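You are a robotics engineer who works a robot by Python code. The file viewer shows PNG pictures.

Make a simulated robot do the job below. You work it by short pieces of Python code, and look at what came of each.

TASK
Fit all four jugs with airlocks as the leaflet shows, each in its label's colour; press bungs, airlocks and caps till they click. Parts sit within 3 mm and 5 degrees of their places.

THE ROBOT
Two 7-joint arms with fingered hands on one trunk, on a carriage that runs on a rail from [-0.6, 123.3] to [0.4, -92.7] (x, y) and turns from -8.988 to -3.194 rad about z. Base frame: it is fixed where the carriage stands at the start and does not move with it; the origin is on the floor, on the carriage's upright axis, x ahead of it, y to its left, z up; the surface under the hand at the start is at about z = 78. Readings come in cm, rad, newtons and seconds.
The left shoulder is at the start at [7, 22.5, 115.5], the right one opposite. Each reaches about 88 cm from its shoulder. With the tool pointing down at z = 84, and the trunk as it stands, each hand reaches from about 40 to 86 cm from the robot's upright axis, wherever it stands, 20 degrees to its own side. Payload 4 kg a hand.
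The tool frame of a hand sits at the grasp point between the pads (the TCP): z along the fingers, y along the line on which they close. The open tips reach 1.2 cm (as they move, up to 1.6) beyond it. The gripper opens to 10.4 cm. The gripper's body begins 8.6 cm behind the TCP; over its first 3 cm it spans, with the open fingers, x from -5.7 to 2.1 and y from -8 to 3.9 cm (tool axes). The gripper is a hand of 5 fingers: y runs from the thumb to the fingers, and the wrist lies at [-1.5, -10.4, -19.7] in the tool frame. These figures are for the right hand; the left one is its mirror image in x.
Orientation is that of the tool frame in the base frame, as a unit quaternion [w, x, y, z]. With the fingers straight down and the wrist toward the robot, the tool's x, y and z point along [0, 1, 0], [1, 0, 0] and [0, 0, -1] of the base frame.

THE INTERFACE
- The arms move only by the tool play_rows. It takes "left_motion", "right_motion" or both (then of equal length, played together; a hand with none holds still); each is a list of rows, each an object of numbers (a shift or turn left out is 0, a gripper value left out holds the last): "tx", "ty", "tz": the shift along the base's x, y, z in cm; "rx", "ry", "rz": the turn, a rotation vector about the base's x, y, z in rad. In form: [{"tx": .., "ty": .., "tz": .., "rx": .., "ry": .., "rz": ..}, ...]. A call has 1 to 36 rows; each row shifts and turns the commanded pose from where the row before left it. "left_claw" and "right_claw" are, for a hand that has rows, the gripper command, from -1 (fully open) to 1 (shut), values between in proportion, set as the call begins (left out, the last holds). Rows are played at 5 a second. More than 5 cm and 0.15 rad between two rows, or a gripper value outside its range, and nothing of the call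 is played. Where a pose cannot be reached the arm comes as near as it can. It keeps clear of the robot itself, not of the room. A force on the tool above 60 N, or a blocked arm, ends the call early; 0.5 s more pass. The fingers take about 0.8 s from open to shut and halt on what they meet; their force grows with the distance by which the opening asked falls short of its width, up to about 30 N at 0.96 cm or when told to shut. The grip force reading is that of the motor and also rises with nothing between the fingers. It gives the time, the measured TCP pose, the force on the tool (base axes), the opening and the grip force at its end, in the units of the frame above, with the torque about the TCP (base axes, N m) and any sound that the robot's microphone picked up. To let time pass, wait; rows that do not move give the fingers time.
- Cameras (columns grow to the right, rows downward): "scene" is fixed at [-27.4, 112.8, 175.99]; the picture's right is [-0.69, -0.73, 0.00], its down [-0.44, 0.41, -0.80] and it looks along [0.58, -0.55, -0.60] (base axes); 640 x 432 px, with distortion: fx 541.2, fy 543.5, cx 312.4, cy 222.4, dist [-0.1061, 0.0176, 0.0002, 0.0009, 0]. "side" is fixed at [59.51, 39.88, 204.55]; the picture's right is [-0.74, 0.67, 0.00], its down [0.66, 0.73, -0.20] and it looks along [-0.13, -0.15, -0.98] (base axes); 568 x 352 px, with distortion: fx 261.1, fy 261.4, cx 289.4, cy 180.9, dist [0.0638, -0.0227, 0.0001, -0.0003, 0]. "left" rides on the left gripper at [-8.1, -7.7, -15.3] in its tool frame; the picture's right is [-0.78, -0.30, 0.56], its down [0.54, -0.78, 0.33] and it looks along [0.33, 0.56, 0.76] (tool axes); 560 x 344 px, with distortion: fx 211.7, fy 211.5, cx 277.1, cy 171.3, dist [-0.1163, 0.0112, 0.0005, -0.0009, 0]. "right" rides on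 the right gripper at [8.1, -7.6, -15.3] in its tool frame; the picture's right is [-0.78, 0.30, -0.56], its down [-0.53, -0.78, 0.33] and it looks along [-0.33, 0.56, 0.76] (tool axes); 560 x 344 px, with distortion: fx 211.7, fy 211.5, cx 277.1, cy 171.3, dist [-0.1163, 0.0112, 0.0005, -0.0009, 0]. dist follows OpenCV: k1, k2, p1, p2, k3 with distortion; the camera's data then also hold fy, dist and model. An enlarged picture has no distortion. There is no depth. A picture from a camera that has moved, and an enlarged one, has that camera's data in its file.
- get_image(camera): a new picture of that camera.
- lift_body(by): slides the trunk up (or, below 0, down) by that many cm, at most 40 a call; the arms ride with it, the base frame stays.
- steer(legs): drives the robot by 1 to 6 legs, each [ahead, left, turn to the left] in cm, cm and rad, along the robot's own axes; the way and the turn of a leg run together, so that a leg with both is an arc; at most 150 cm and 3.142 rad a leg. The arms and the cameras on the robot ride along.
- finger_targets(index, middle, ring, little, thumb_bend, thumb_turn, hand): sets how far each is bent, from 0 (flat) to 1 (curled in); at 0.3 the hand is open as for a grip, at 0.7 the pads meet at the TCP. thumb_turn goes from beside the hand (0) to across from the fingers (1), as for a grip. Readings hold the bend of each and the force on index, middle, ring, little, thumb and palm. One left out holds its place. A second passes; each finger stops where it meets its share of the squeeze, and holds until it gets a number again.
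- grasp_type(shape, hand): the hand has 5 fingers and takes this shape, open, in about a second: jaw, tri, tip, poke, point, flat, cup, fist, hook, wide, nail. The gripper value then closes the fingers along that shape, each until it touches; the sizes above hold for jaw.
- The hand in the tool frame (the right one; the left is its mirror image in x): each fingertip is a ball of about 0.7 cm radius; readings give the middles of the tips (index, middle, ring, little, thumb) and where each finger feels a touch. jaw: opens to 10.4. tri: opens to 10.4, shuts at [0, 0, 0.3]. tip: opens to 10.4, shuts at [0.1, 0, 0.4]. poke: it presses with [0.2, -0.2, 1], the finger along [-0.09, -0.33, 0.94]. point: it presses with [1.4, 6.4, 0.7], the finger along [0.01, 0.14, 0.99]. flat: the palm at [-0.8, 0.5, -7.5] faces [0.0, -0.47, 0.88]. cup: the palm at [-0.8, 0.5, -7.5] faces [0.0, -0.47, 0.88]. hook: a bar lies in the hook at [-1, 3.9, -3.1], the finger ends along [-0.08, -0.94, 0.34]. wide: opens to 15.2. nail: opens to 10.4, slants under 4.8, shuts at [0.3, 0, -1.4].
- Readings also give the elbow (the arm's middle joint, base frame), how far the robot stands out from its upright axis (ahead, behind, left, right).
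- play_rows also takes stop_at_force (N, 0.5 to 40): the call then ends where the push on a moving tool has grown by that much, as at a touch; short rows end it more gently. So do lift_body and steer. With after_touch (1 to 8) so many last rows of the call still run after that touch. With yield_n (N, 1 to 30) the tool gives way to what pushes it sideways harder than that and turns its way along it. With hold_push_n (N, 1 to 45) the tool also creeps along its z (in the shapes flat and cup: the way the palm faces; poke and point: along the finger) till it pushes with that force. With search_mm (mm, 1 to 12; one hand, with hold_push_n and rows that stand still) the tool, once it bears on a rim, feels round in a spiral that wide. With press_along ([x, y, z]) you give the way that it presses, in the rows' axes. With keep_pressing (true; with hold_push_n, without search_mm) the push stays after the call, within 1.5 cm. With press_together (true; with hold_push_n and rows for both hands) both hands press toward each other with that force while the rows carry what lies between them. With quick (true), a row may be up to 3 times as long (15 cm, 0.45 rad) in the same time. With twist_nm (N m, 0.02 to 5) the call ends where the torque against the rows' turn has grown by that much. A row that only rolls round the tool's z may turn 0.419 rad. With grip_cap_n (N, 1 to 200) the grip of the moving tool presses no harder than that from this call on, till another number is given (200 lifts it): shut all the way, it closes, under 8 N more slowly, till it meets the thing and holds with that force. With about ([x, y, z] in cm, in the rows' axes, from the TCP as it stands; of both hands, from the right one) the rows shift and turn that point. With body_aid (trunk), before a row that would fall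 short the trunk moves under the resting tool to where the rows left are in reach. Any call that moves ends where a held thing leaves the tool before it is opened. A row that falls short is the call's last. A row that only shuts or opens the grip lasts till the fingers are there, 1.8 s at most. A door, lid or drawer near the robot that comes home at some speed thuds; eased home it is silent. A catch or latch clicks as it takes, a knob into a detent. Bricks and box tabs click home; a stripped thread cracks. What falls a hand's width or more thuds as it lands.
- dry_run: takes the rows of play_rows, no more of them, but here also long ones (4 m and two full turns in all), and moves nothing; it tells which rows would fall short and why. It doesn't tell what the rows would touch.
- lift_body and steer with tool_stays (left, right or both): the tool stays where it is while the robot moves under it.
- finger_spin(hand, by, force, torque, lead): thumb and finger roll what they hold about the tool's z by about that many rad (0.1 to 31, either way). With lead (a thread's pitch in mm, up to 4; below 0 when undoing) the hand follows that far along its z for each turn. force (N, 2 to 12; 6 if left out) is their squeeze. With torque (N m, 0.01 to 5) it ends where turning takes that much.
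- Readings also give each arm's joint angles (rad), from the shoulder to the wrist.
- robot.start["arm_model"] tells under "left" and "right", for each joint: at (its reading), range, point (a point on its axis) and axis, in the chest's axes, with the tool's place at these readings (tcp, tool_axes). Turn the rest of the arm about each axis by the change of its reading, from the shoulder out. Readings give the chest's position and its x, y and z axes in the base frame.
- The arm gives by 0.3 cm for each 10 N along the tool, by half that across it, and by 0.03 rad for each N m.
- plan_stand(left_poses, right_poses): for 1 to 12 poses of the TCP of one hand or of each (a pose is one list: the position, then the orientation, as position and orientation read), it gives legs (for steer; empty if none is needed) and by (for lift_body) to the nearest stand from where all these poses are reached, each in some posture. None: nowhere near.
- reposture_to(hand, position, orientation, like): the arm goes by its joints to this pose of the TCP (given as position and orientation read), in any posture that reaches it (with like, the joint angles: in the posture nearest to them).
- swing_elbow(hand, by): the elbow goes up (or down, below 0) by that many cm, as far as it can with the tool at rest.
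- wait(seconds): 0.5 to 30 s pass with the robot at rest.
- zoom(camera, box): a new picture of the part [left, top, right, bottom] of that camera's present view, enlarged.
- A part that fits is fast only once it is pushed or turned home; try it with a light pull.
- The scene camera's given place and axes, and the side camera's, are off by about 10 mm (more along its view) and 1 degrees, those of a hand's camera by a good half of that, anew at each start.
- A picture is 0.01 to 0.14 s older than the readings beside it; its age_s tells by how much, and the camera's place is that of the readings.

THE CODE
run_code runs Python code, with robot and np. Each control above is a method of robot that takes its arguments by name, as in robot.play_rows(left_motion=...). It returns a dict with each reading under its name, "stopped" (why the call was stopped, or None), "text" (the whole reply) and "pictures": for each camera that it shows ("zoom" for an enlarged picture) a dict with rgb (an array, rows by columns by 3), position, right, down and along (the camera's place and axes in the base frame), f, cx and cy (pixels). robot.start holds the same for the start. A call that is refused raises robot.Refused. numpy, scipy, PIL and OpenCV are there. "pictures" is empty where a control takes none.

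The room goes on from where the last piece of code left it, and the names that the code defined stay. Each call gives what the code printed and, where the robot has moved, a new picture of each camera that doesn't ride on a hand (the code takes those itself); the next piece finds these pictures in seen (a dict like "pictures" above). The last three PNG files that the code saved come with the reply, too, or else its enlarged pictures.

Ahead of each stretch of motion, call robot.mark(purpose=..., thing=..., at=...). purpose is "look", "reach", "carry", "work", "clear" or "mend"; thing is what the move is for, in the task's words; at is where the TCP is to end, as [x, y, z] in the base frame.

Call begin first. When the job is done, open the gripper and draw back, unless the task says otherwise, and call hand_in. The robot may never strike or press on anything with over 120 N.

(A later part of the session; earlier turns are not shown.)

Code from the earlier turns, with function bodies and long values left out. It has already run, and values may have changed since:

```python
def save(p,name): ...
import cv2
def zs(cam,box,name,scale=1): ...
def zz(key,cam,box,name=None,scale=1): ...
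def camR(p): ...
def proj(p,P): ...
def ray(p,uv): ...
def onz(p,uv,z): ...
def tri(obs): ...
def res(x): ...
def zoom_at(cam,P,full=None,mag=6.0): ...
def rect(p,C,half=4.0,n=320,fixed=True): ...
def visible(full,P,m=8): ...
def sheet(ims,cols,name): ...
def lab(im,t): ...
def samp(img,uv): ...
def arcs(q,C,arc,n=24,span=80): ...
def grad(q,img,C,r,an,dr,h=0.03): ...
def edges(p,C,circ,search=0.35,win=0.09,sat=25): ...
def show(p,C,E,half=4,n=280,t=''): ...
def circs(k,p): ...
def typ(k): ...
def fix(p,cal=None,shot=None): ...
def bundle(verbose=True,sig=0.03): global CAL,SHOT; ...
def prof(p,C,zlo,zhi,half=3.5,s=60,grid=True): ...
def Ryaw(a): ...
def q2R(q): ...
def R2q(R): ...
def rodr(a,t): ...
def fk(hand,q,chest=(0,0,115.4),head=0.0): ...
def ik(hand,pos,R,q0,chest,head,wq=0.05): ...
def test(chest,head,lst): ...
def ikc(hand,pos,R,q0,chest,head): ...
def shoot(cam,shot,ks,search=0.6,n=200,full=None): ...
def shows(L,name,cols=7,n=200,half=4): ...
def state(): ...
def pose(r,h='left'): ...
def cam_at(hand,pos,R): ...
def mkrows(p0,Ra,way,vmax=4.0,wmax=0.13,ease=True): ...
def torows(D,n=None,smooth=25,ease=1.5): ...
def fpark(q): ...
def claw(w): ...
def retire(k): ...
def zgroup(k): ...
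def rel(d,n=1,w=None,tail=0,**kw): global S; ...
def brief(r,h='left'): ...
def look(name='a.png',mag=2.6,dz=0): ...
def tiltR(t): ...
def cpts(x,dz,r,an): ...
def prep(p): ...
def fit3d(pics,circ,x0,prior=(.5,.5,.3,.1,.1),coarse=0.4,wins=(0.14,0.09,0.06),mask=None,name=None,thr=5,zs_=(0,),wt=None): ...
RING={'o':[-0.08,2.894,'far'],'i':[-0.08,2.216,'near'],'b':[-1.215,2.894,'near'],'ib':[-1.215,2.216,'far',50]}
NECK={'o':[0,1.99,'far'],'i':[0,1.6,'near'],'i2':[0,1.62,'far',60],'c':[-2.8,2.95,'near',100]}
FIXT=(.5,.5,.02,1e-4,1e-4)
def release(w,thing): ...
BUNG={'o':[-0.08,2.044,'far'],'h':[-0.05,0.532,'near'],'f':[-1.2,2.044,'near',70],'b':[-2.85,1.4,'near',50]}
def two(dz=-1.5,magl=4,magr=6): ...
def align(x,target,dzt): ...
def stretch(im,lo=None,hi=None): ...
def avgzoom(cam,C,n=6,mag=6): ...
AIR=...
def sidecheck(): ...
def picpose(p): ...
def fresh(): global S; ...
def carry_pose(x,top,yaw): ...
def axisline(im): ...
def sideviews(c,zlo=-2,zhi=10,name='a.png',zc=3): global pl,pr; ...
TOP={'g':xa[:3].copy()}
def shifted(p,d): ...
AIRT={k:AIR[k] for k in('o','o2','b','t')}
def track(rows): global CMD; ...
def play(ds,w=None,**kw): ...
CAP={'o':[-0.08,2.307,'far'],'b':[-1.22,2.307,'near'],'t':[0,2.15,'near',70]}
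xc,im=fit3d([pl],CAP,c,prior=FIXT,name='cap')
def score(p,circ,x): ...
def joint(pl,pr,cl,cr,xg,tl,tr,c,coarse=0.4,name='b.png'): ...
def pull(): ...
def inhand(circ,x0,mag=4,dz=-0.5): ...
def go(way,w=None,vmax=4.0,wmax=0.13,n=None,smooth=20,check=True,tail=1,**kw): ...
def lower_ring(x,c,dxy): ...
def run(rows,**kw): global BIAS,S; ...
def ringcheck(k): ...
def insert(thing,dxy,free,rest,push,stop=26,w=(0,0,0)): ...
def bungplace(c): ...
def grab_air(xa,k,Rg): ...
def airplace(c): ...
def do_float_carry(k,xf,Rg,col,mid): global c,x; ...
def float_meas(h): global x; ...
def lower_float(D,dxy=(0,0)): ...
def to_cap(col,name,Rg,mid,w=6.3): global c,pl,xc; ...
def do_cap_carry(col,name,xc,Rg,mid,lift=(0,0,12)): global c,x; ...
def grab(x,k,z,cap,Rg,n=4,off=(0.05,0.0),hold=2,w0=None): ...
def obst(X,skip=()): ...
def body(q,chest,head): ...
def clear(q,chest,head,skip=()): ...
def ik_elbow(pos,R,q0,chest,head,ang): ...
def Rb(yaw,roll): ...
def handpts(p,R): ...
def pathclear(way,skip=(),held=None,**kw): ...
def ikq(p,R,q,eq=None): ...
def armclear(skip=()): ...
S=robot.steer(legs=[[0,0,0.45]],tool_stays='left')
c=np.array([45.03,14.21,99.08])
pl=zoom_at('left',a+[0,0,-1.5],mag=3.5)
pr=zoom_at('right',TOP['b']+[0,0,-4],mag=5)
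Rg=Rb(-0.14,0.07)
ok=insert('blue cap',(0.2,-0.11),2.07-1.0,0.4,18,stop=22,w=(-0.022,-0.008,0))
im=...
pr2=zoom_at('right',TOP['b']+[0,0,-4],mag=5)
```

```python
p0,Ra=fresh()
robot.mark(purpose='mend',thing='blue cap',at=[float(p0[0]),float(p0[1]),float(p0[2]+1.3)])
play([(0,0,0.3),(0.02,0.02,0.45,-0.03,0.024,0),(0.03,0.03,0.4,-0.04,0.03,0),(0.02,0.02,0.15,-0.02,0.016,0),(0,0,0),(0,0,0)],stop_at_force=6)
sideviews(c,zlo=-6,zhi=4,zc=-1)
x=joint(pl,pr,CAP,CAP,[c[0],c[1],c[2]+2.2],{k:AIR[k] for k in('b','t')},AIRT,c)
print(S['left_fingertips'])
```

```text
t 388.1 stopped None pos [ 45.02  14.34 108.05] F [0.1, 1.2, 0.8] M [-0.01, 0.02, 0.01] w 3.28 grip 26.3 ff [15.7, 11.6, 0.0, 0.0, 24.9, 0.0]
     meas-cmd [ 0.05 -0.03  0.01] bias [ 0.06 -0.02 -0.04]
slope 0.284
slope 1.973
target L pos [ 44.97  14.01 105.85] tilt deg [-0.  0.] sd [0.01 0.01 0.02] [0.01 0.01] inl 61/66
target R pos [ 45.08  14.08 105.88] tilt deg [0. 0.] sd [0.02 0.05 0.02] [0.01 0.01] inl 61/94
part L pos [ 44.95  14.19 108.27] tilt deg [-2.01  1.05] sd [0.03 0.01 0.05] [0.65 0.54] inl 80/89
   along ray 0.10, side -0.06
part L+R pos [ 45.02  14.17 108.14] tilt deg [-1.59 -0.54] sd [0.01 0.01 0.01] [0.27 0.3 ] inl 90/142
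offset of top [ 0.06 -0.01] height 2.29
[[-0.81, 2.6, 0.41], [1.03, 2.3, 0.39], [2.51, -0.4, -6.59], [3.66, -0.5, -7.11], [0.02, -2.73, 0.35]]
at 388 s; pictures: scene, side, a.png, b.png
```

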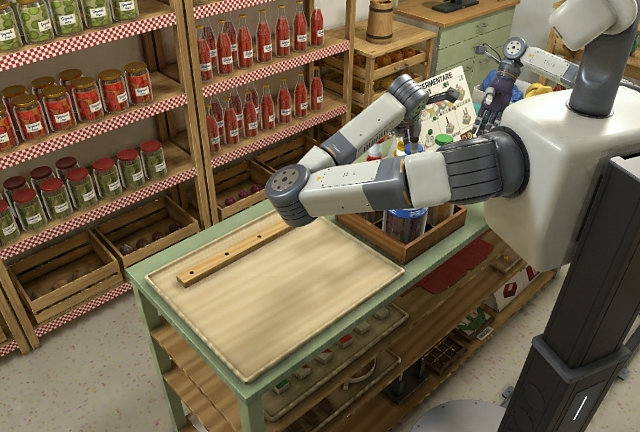

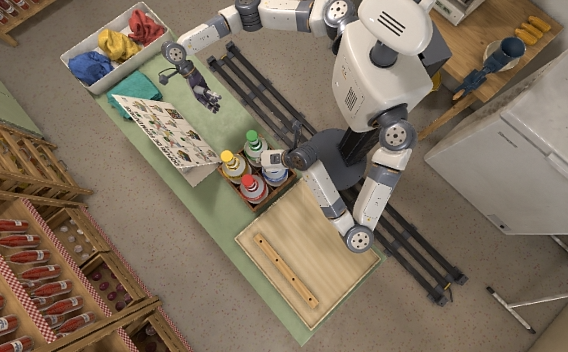

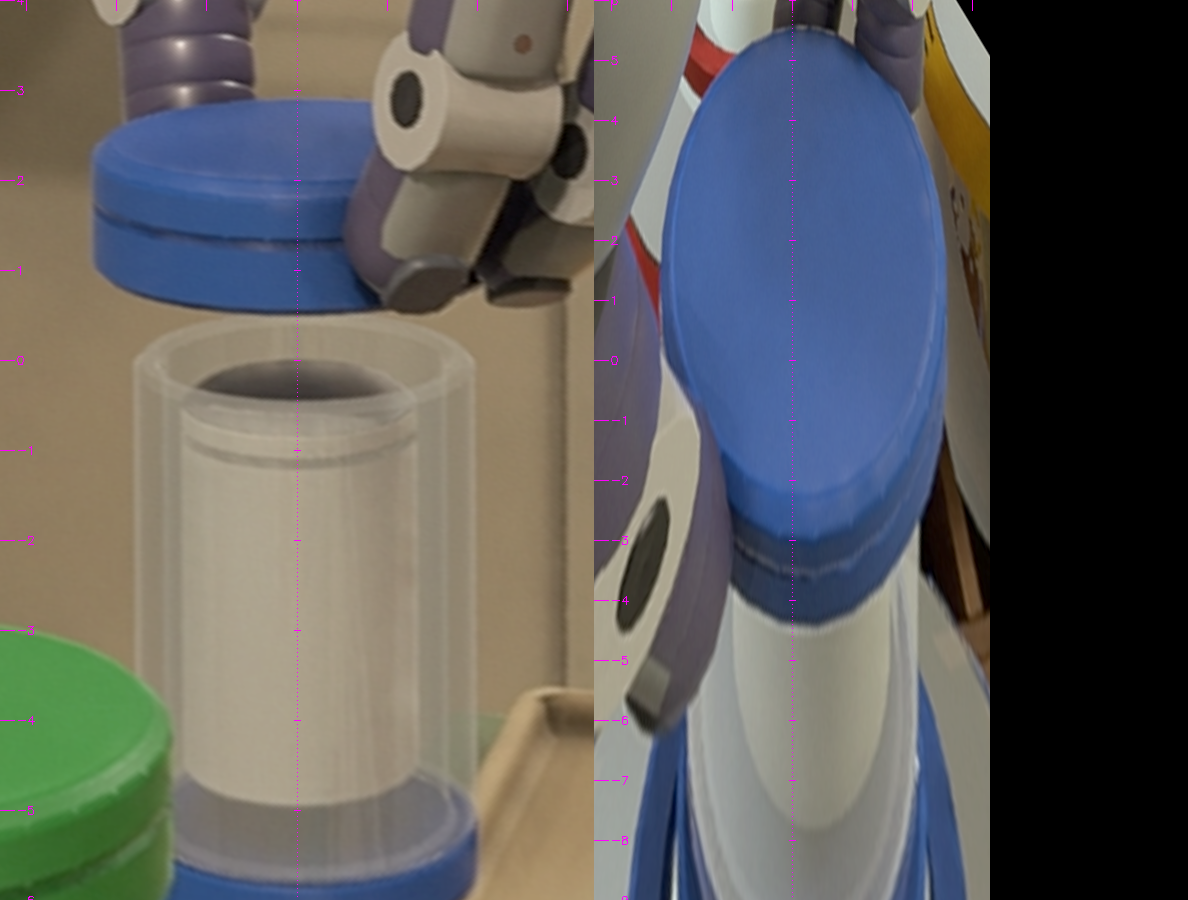

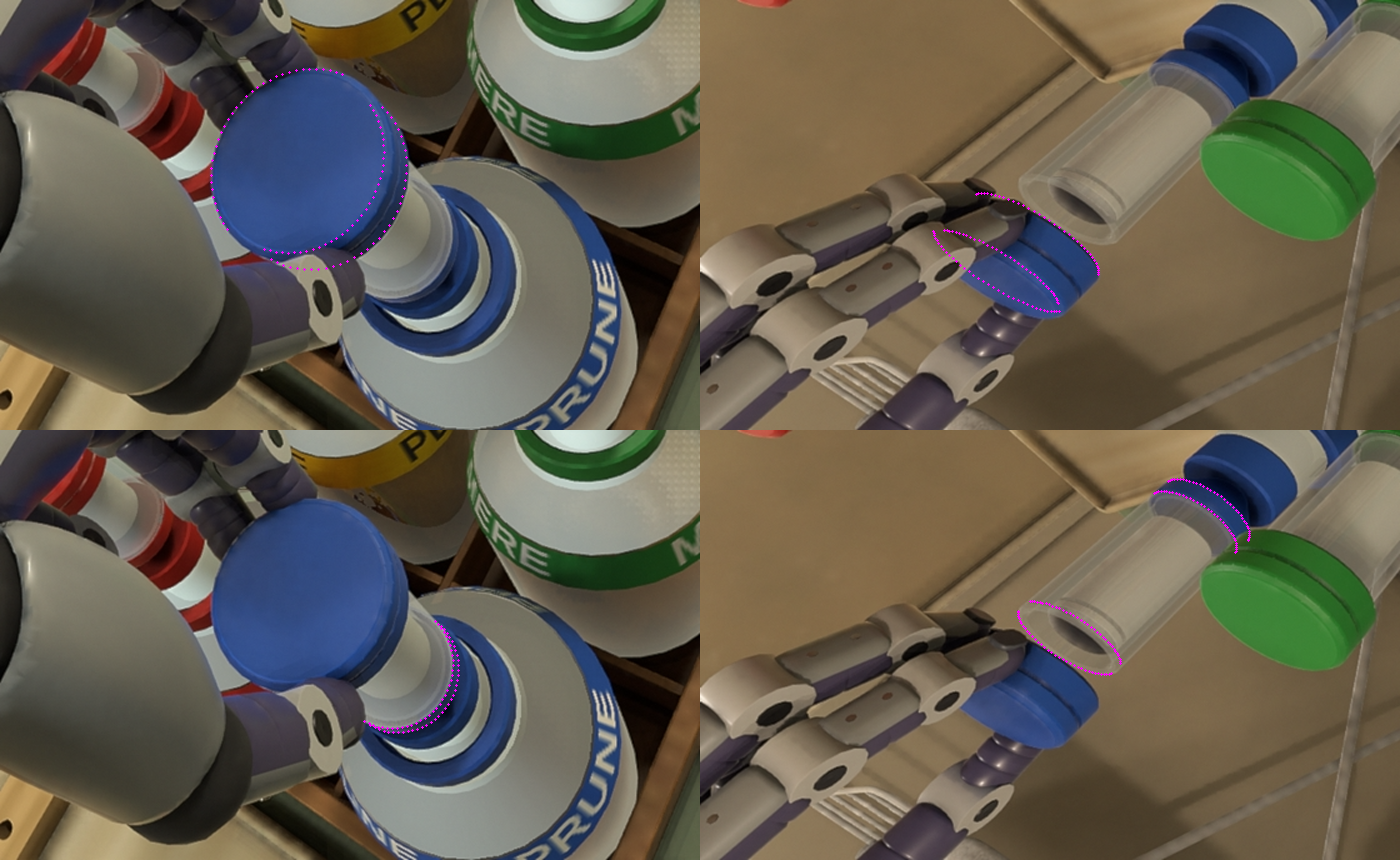

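```python
robot.mark(purpose='mend',thing='blue cap',at=[45.03,14.33,106.3])
ok=insert('blue cap',(0.02,0.0),1.3,0.4,19,stop=23)
print('snap',ok)
sideviews(c,zlo=-6,zhi=4,zc=-1,name='b.png')
if ok:
    f0=S['left_mean force'][2] if S.get('left_mean force') else S['left_wrist_force'][2]; z0=S['left_position'][2]; print('f0',f0)
    D=(f0+4)*0.052
    play([(0,0,(D-0.2)/3)]*3+[(0,0,0.07)]*2+[(0,0,0.06)]+[(0,0,0)]*2,stop_at_force=f0+5)
    print('mean',S['left_mean force'],'rise',S['left_position'][2]-z0)
    sideviews(c,zlo=-6,zhi=4,zc=-1)
```

```text
t 389.6 stopped None pos [ 45.08  14.41 106.76] F [0.3, -0.4, 0.3] M [0.03, -0.02, 0.0] w 3.41 grip 18.6 ff [11.6, 8.9, 0.1, 0.0, 17.7, 0.1]
     meas-cmd [0.09 0.04 0.02] bias [ 0.07 -0.   -0.02]
t 392.0 stopped None pos [ 45.14  14.29 106.06] F [1.8, 0.3, 17.3] M [0.05, 0.06, -0.05] w 3.46 grip 25.7 ff [16.1, 13.2, 0.0, 0.0, 26.7, 0.0]
   >> heard: snap
     meas-cmd [ 0.15 -0.08  0.9 ] bias [ 0.07 -0.   -0.02]
snap True
slope 0.288
slope 1.735
f0 16.35
t 394.0 stopped None pos [ 45.12  14.35 106.15] F [0.2, -1.4, -0.9] M [-0.03, -0.05, -0.01] w 3.34 grip 26.0 ff [16.4, 11.1, 0.0, 0.0, 24.1, 0.0]
     meas-cmd [ 0.13 -0.02 -0.07] bias [ 0.09 -0.01 -0.04]
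mean [1.57, -1.63, -2.0] rise 0.09000000000000341
slope 0.283
slope 1.765
at 394 s; pictures: scene, side, b.png, a.png
```

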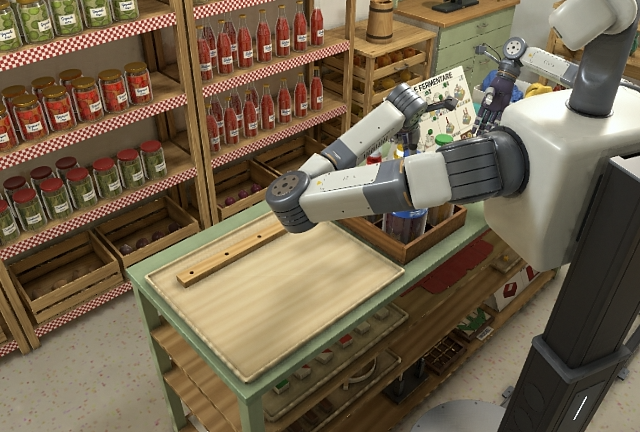

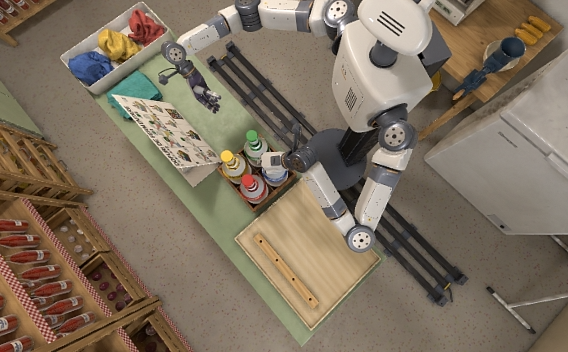

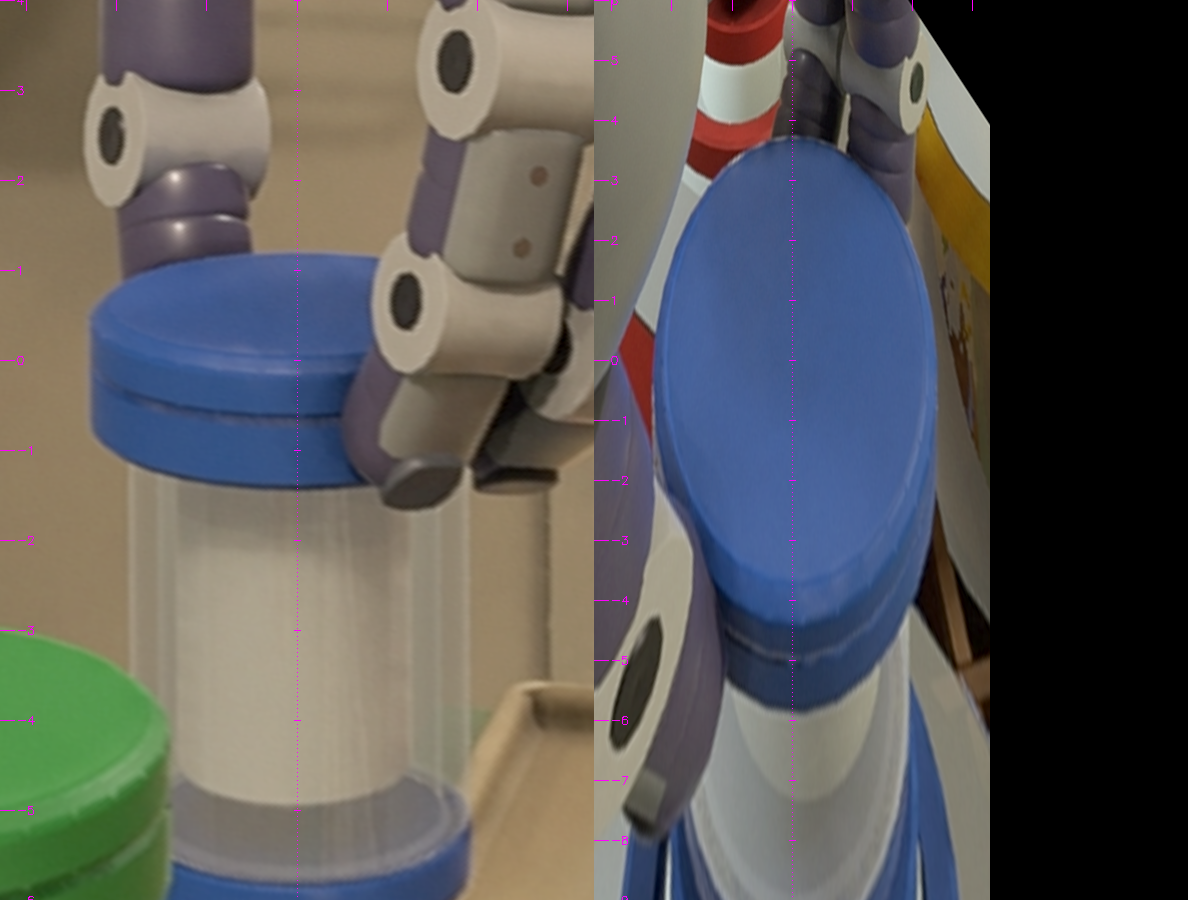

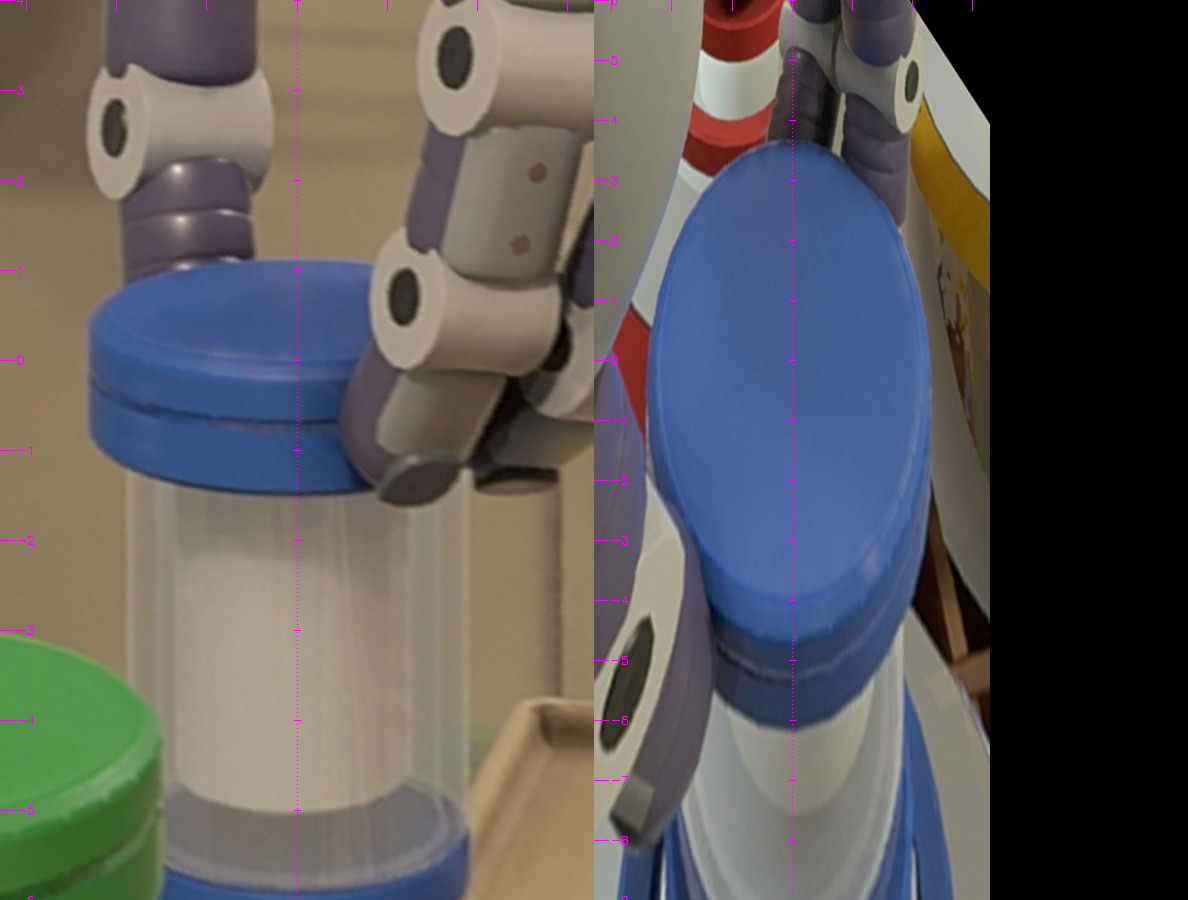

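```python
z0=S['left_position'][2]
play([(0,0,0.08),(0,0,0.06)]+[(0,0,0)]*3,stop_at_force=4)
print('mean',S['left_mean force'],'rise',S['left_position'][2]-z0)
sideviews(c,zlo=-6,zhi=4,zc=-1)
```

```text
t 395.2 stopped None pos [ 45.12  14.35 106.2 ] F [-1.0, 0.7, -4.2] M [-0.03, -0.07, -0.06] w 3.24 grip 25.9 ff [15.6, 10.0, 0.0, 0.1, 25.0, 0.0]
     meas-cmd [ 0.13 -0.02 -0.16] bias [ 0.09 -0.01 -0.04]
mean [0.62, 0.56, -2.87] rise 0.04999999999999716
slope 0.284
slope 1.765
at 395 s; pictures: scene, side, a.png
```

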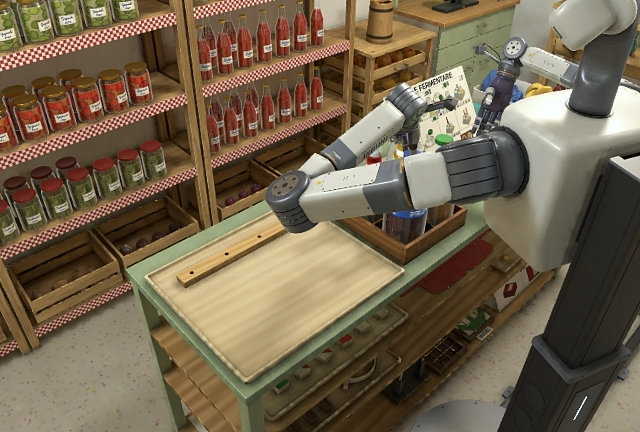

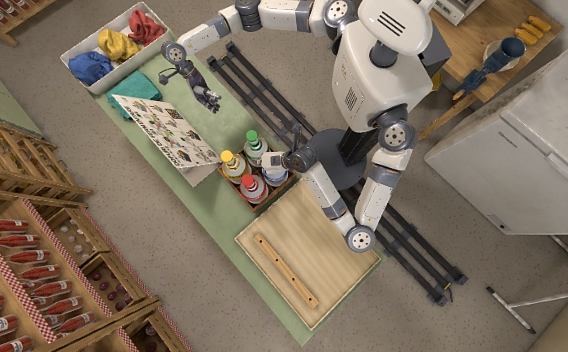

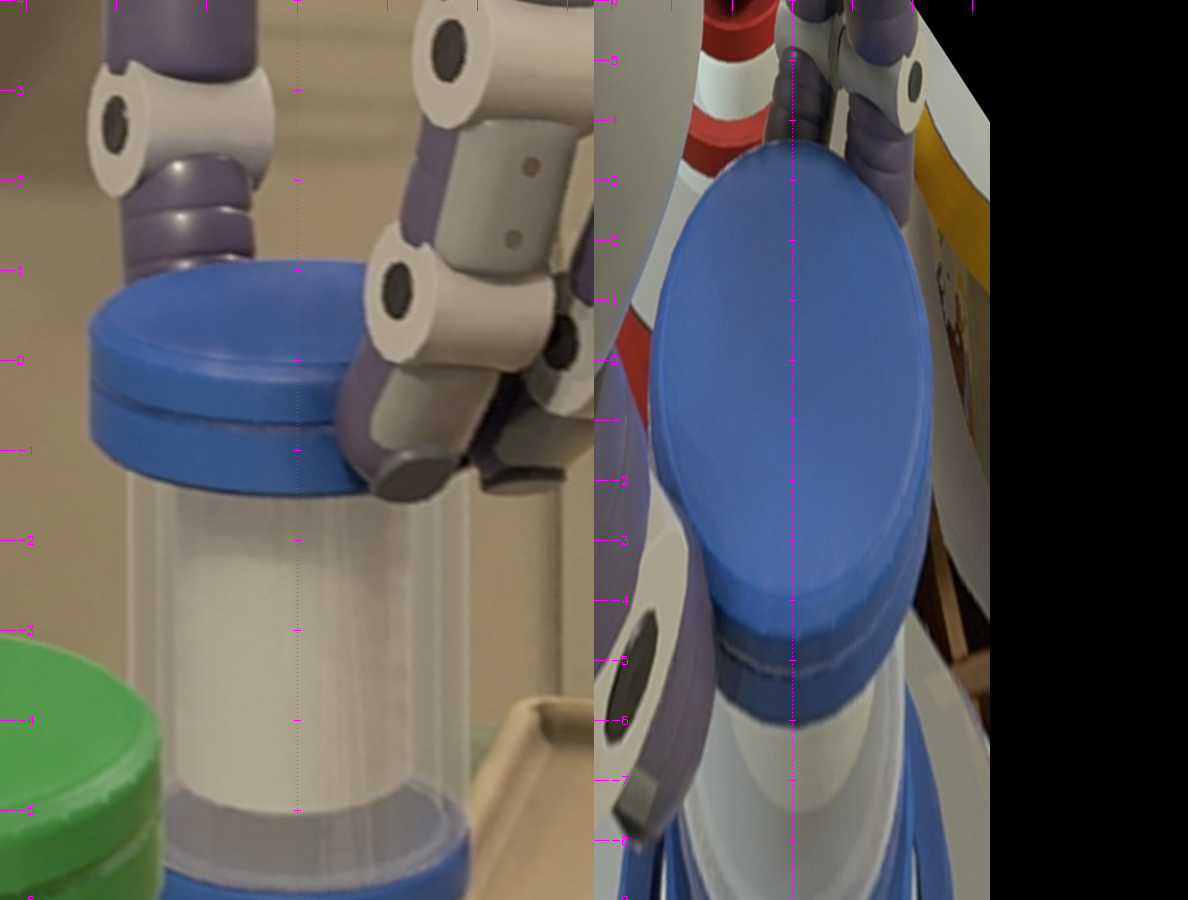

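```python
release(7.0,'blue cap')
p0,Ra=fresh()
robot.mark(purpose='clear',thing='blue cap',at=[50,36,113])
way=[(p0+[0,0,5.0],Ra),((47.5,22,113),Ryaw(-0.68)),((50,36,113),Ryaw(-0.6))]
o=pathclear(way,skip=('b',)); print(min(k[1] for k in o)); assert min(k[1][0] for k in o)>2.5
go(way,tail=2)
ims=[]
for k in 'gryb':
    T_=TOP[k]; pr=zoom_at('right',T_+[0,0,-4.5],mag=4 if k=='g' else 5); pr['shot']='right2'
    ims.append(axisline(prof(pr,T_,-12,2,half=3.3,s=55)))
sheet(ims,4,'a.png')
ps=zoom_at('side',[51.3,7.8,98],mag=5); sc=zoom_at('scene',[51.3,7.8,96],mag=4); g=robot.get_image(camera='left')['pictures']['left']; g2=robot.get_image(camera='right')['pictures']['right']
sheet([cv2.resize(p['rgb'],None,fx=1.3,fy=1.3,interpolation=cv2.INTER_CUBIC) for p in (ps,sc,g,g2)],2,'b.png')
```

```text
t 396.7 stopped None pos [ 45.01  14.28 106.32] F [-0.5, 0.1, 0.0] M [0.02, -0.04, 0.01] w 7.04 grip 0.1 ff [0.0, 0.0, 0.0, 0.0, 0.1, 0.0]
     meas-cmd [ 0.02 -0.09 -0.04] bias [ 0.09 -0.01 -0.04]
(5.6, 'fing', 'r')
t 399.2 stopped None pos [ 49.91  36.08 112.91] F [-0.9, -1.0, -0.1] M [0.0, 0.0, -0.01] w 7.04 grip 0.0 ff [0.0, 0.1, 0.0, 0.0, 0.0, 0.0]
     meas-cmd [-0.01  0.08 -0.15] bias [ 0.06  0.02 -0.07]
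slope 0.394
slope 0.294
slope 0.418
slope 0.284
at 399 s; pictures: scene, side, a.png, b.png
```

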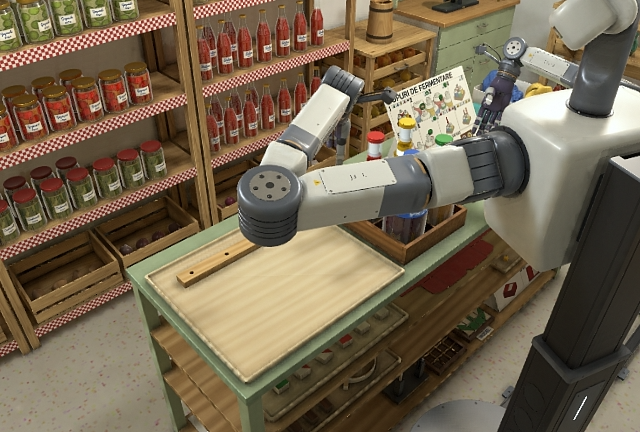

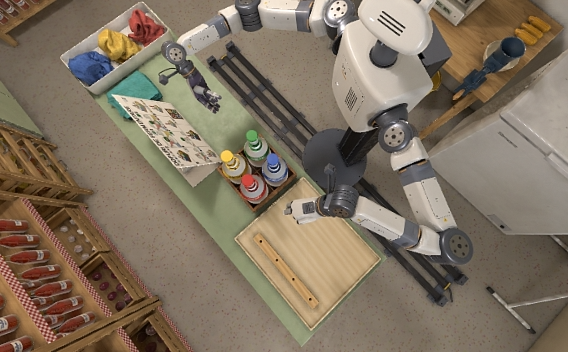

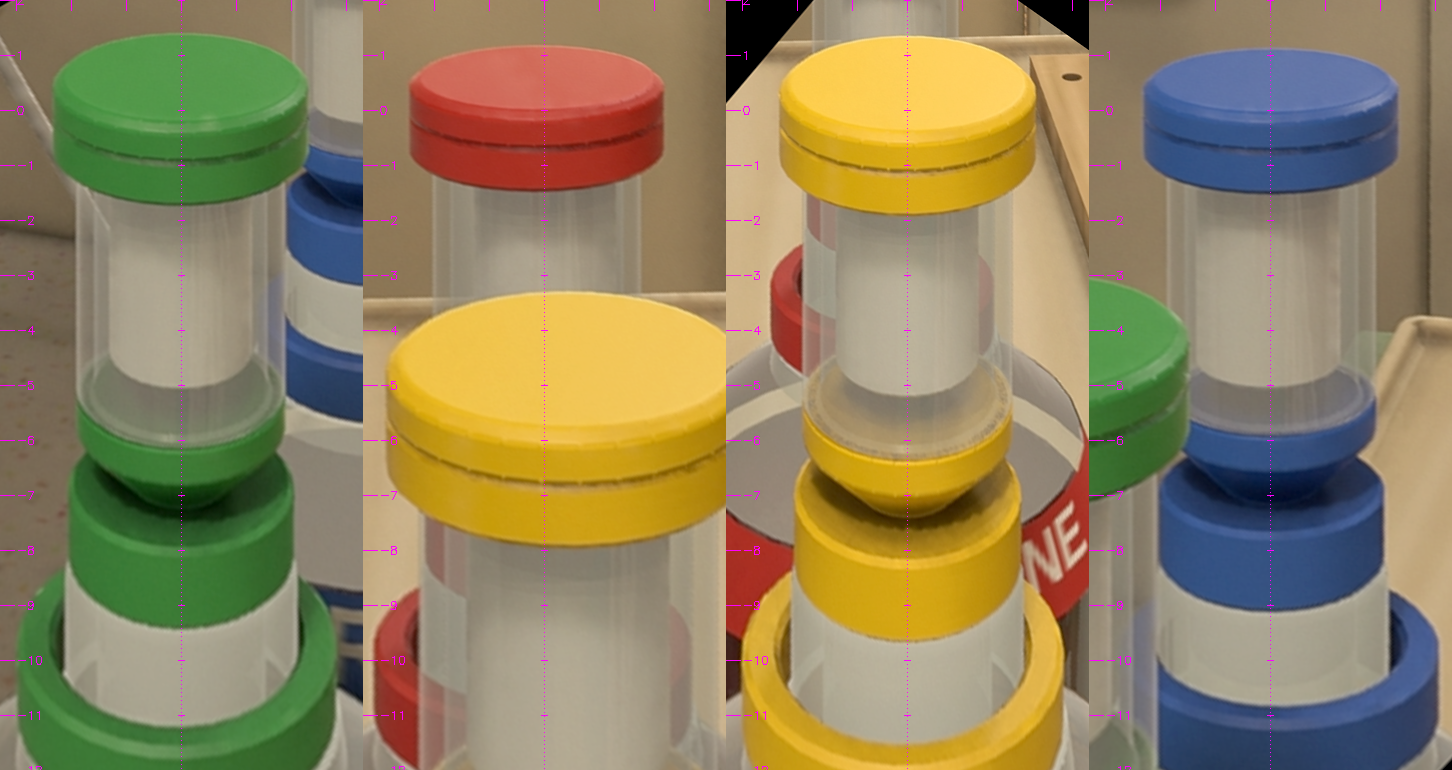

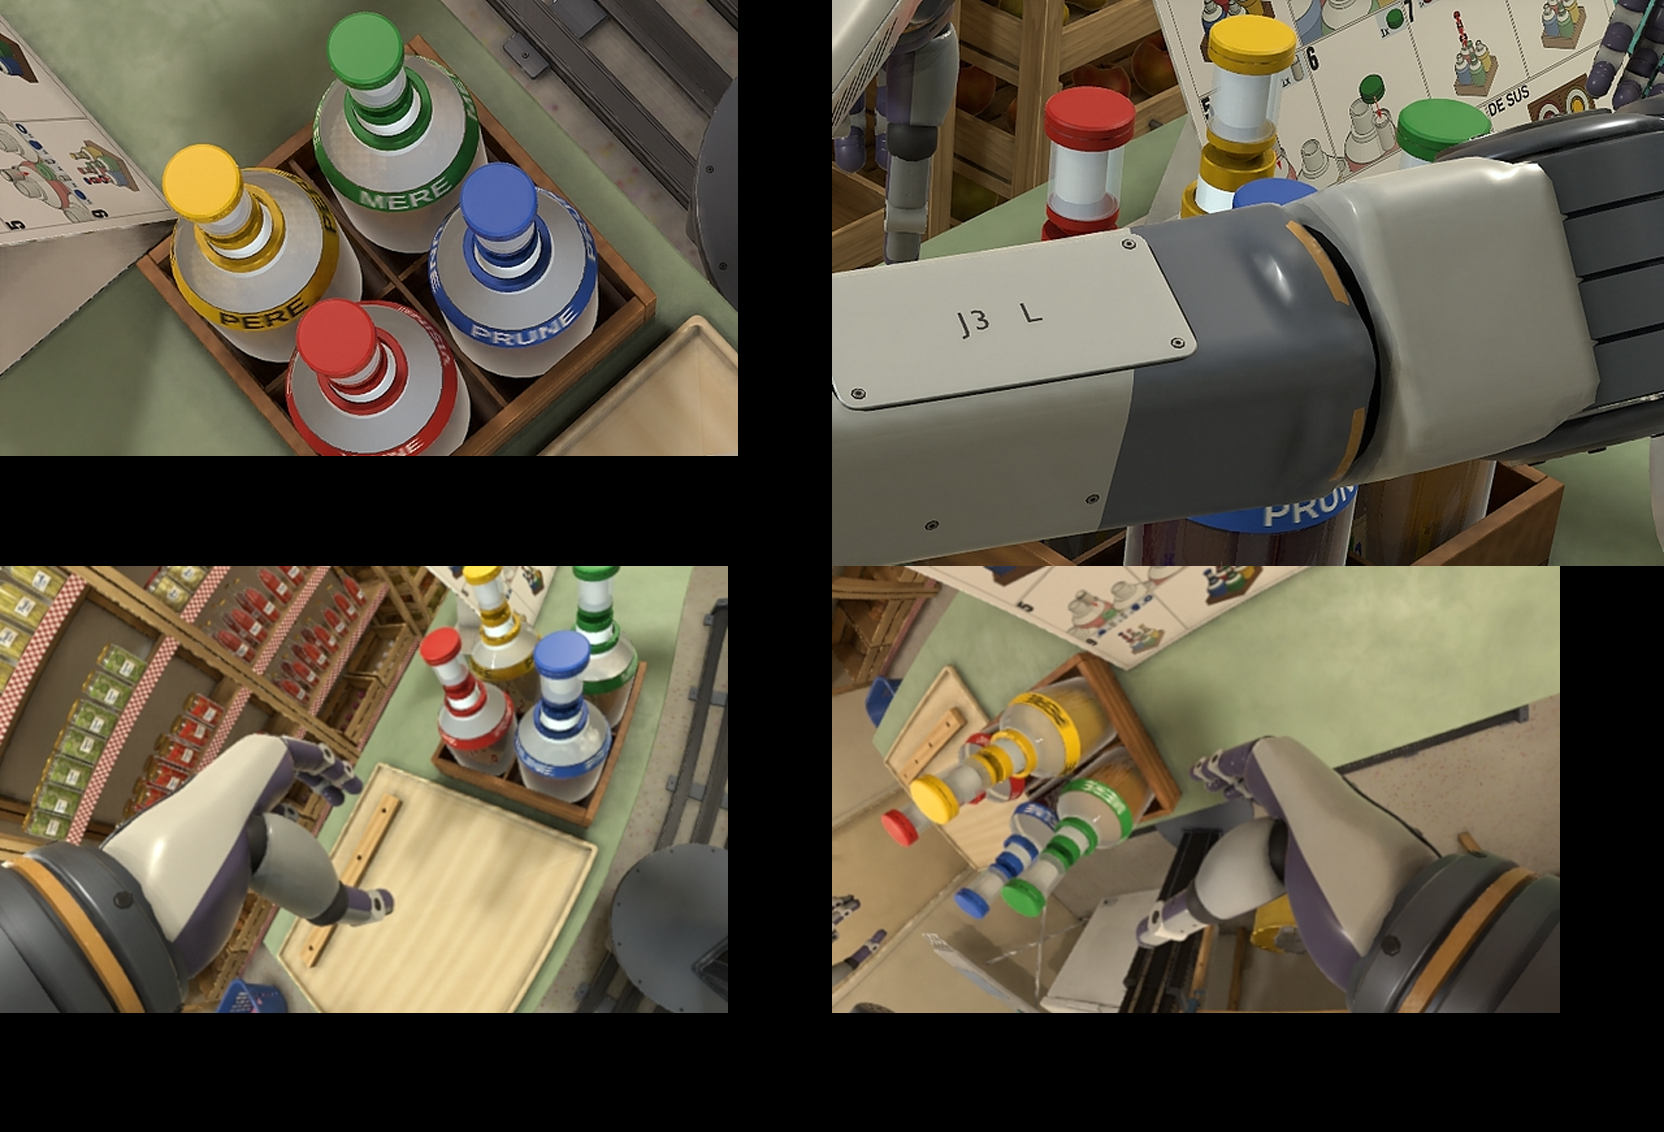

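```python
print(RING,NECK)
ims=[]
for k in 'gryb':
    T_=TOP[k]+[0,0,0.6]; pr=zoom_at('right',T_,mag=5); pr['shot']='right2'; ps=zoom_at('side',T_)
    y,im=fit3d([pr,ps],[CAP,CAP],T_,prior=(.3,.3,.2,.05,.05),coarse=0.28,name='cap '+k)
cb=np.array([45.03,14.2,99.08])
for cam in ('left','right'):
    p_=zoom_at(cam,cb+[0,0,-2],mag=6)
    if cam=='right': p_['shot']='right2'
    b_,i1=fit3d([p_],{'f':BUNG['f'],'t':[0,1.9,'near',70]},cb,prior=FIXT,coarse=0.4,name='bung '+cam)
    r_,i2=fit3d([p_],{'o':[RING['o'][0],RING['o'][1],'near',85],'i':[RING['i'][0],RING['i'][1],'near',80],'b':RING['b']},b_[:3]+[0,0,-2.9],prior=FIXT,coarse=0.28,name='ring '+cam)
    print('ring-bung',r_[:2]-b_[:2],'view dir',(cb-fix(p_)['position'])[:2]/np.linalg.norm((cb-fix(p_)['position'])[:2]))
    ims+=[i2[0]]
    ims+=[axisline(prof(p_,cb,-6,2,half=3.5,s=70))]
sheet(ims,2,'a.png')
```

```text
{'o': [-0.08, 2.894, 'far'], 'i': [-0.08, 2.216, 'near'], 'b': [-1.215, 2.894, 'near'], 'ib': [-1.215, 2.216, 'far', 50]} {'o': [0, 1.99, 'far'], 'i': [0, 1.6, 'near'], 'i2': [0, 1.62, 'far', 60], 'c': [-2.8, 2.95, 'near', 100]}
cap g pos [ 44.72   1.49 106.35] tilt deg [2.07 1.22] sd [0.01 0.01 0.01] [0.19 0.29] inl 135/168
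cap r pos [ 57.62  14.1  106.44] tilt deg [0.33 0.46] sd [0.01 0.01 0.01] [0.17 0.23] inl 117/156
cap y pos [ 57.46   1.42 106.42] tilt deg [0.15 0.61] sd [0.01 0.01 0.01] [0.17 0.23] inl 140/167
cap b pos [ 44.99  14.22 106.43] tilt deg [0.26 0.22] sd [0.01 0.01 0.01] [0.16 0.24] inl 124/150
bung left pos [44.95 14.28 99.08] tilt deg [0. 0.] sd [0.01 0.01 0.02] [0.01 0.01] inl 69/70
ring left pos [45.09 14.27 96.18] tilt deg [0. 0.] sd [0.01 0.01 0.02] [0.01 0.01] inl 101/102
ring-bung [ 0.14 -0.01] view dir [ 0.29 -0.96]
slope 1.431
bung right pos [45.13 13.91 99.08] tilt deg [ 0. -0.] sd [0.02 0.04 0.02] [0.01 0.01] inl 45/54
ring right pos [45.1  14.33 96.18] tilt deg [-0.  0.] sd [0.01 0.04 0.02] [0.01 0.01] inl 59/82
ring-bung [-0.03  0.42] view dir [-0.25  0.97]
slope 0.439
at 399 s; pictures: a.png
```

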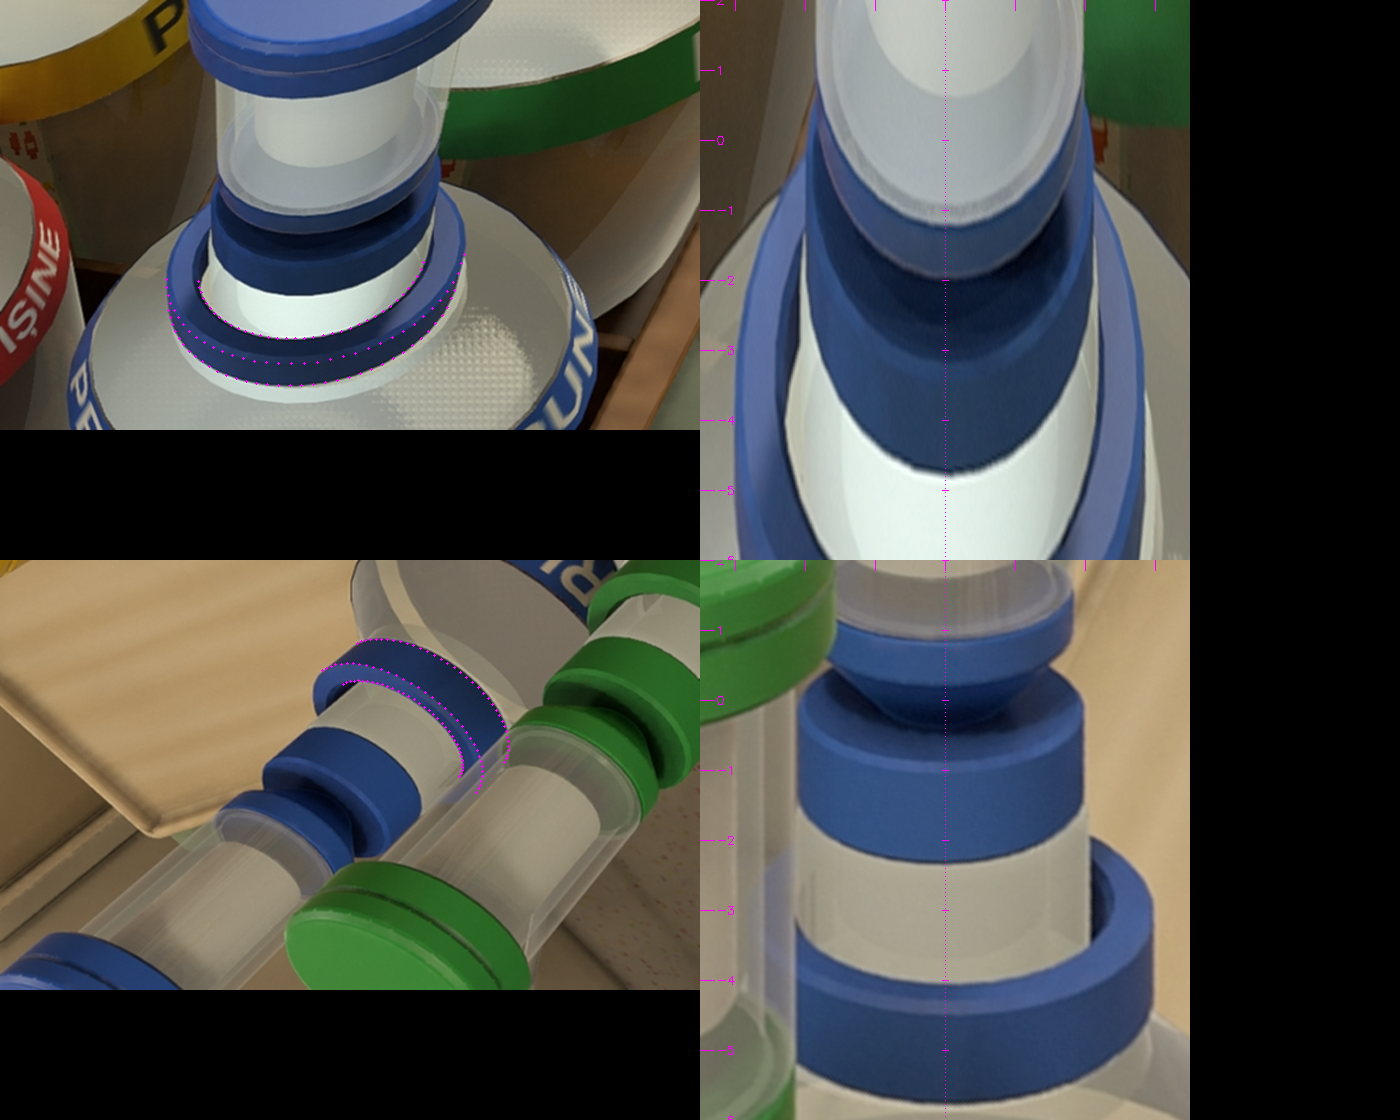

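Request:
hand_in()

```text
Handed in.
```

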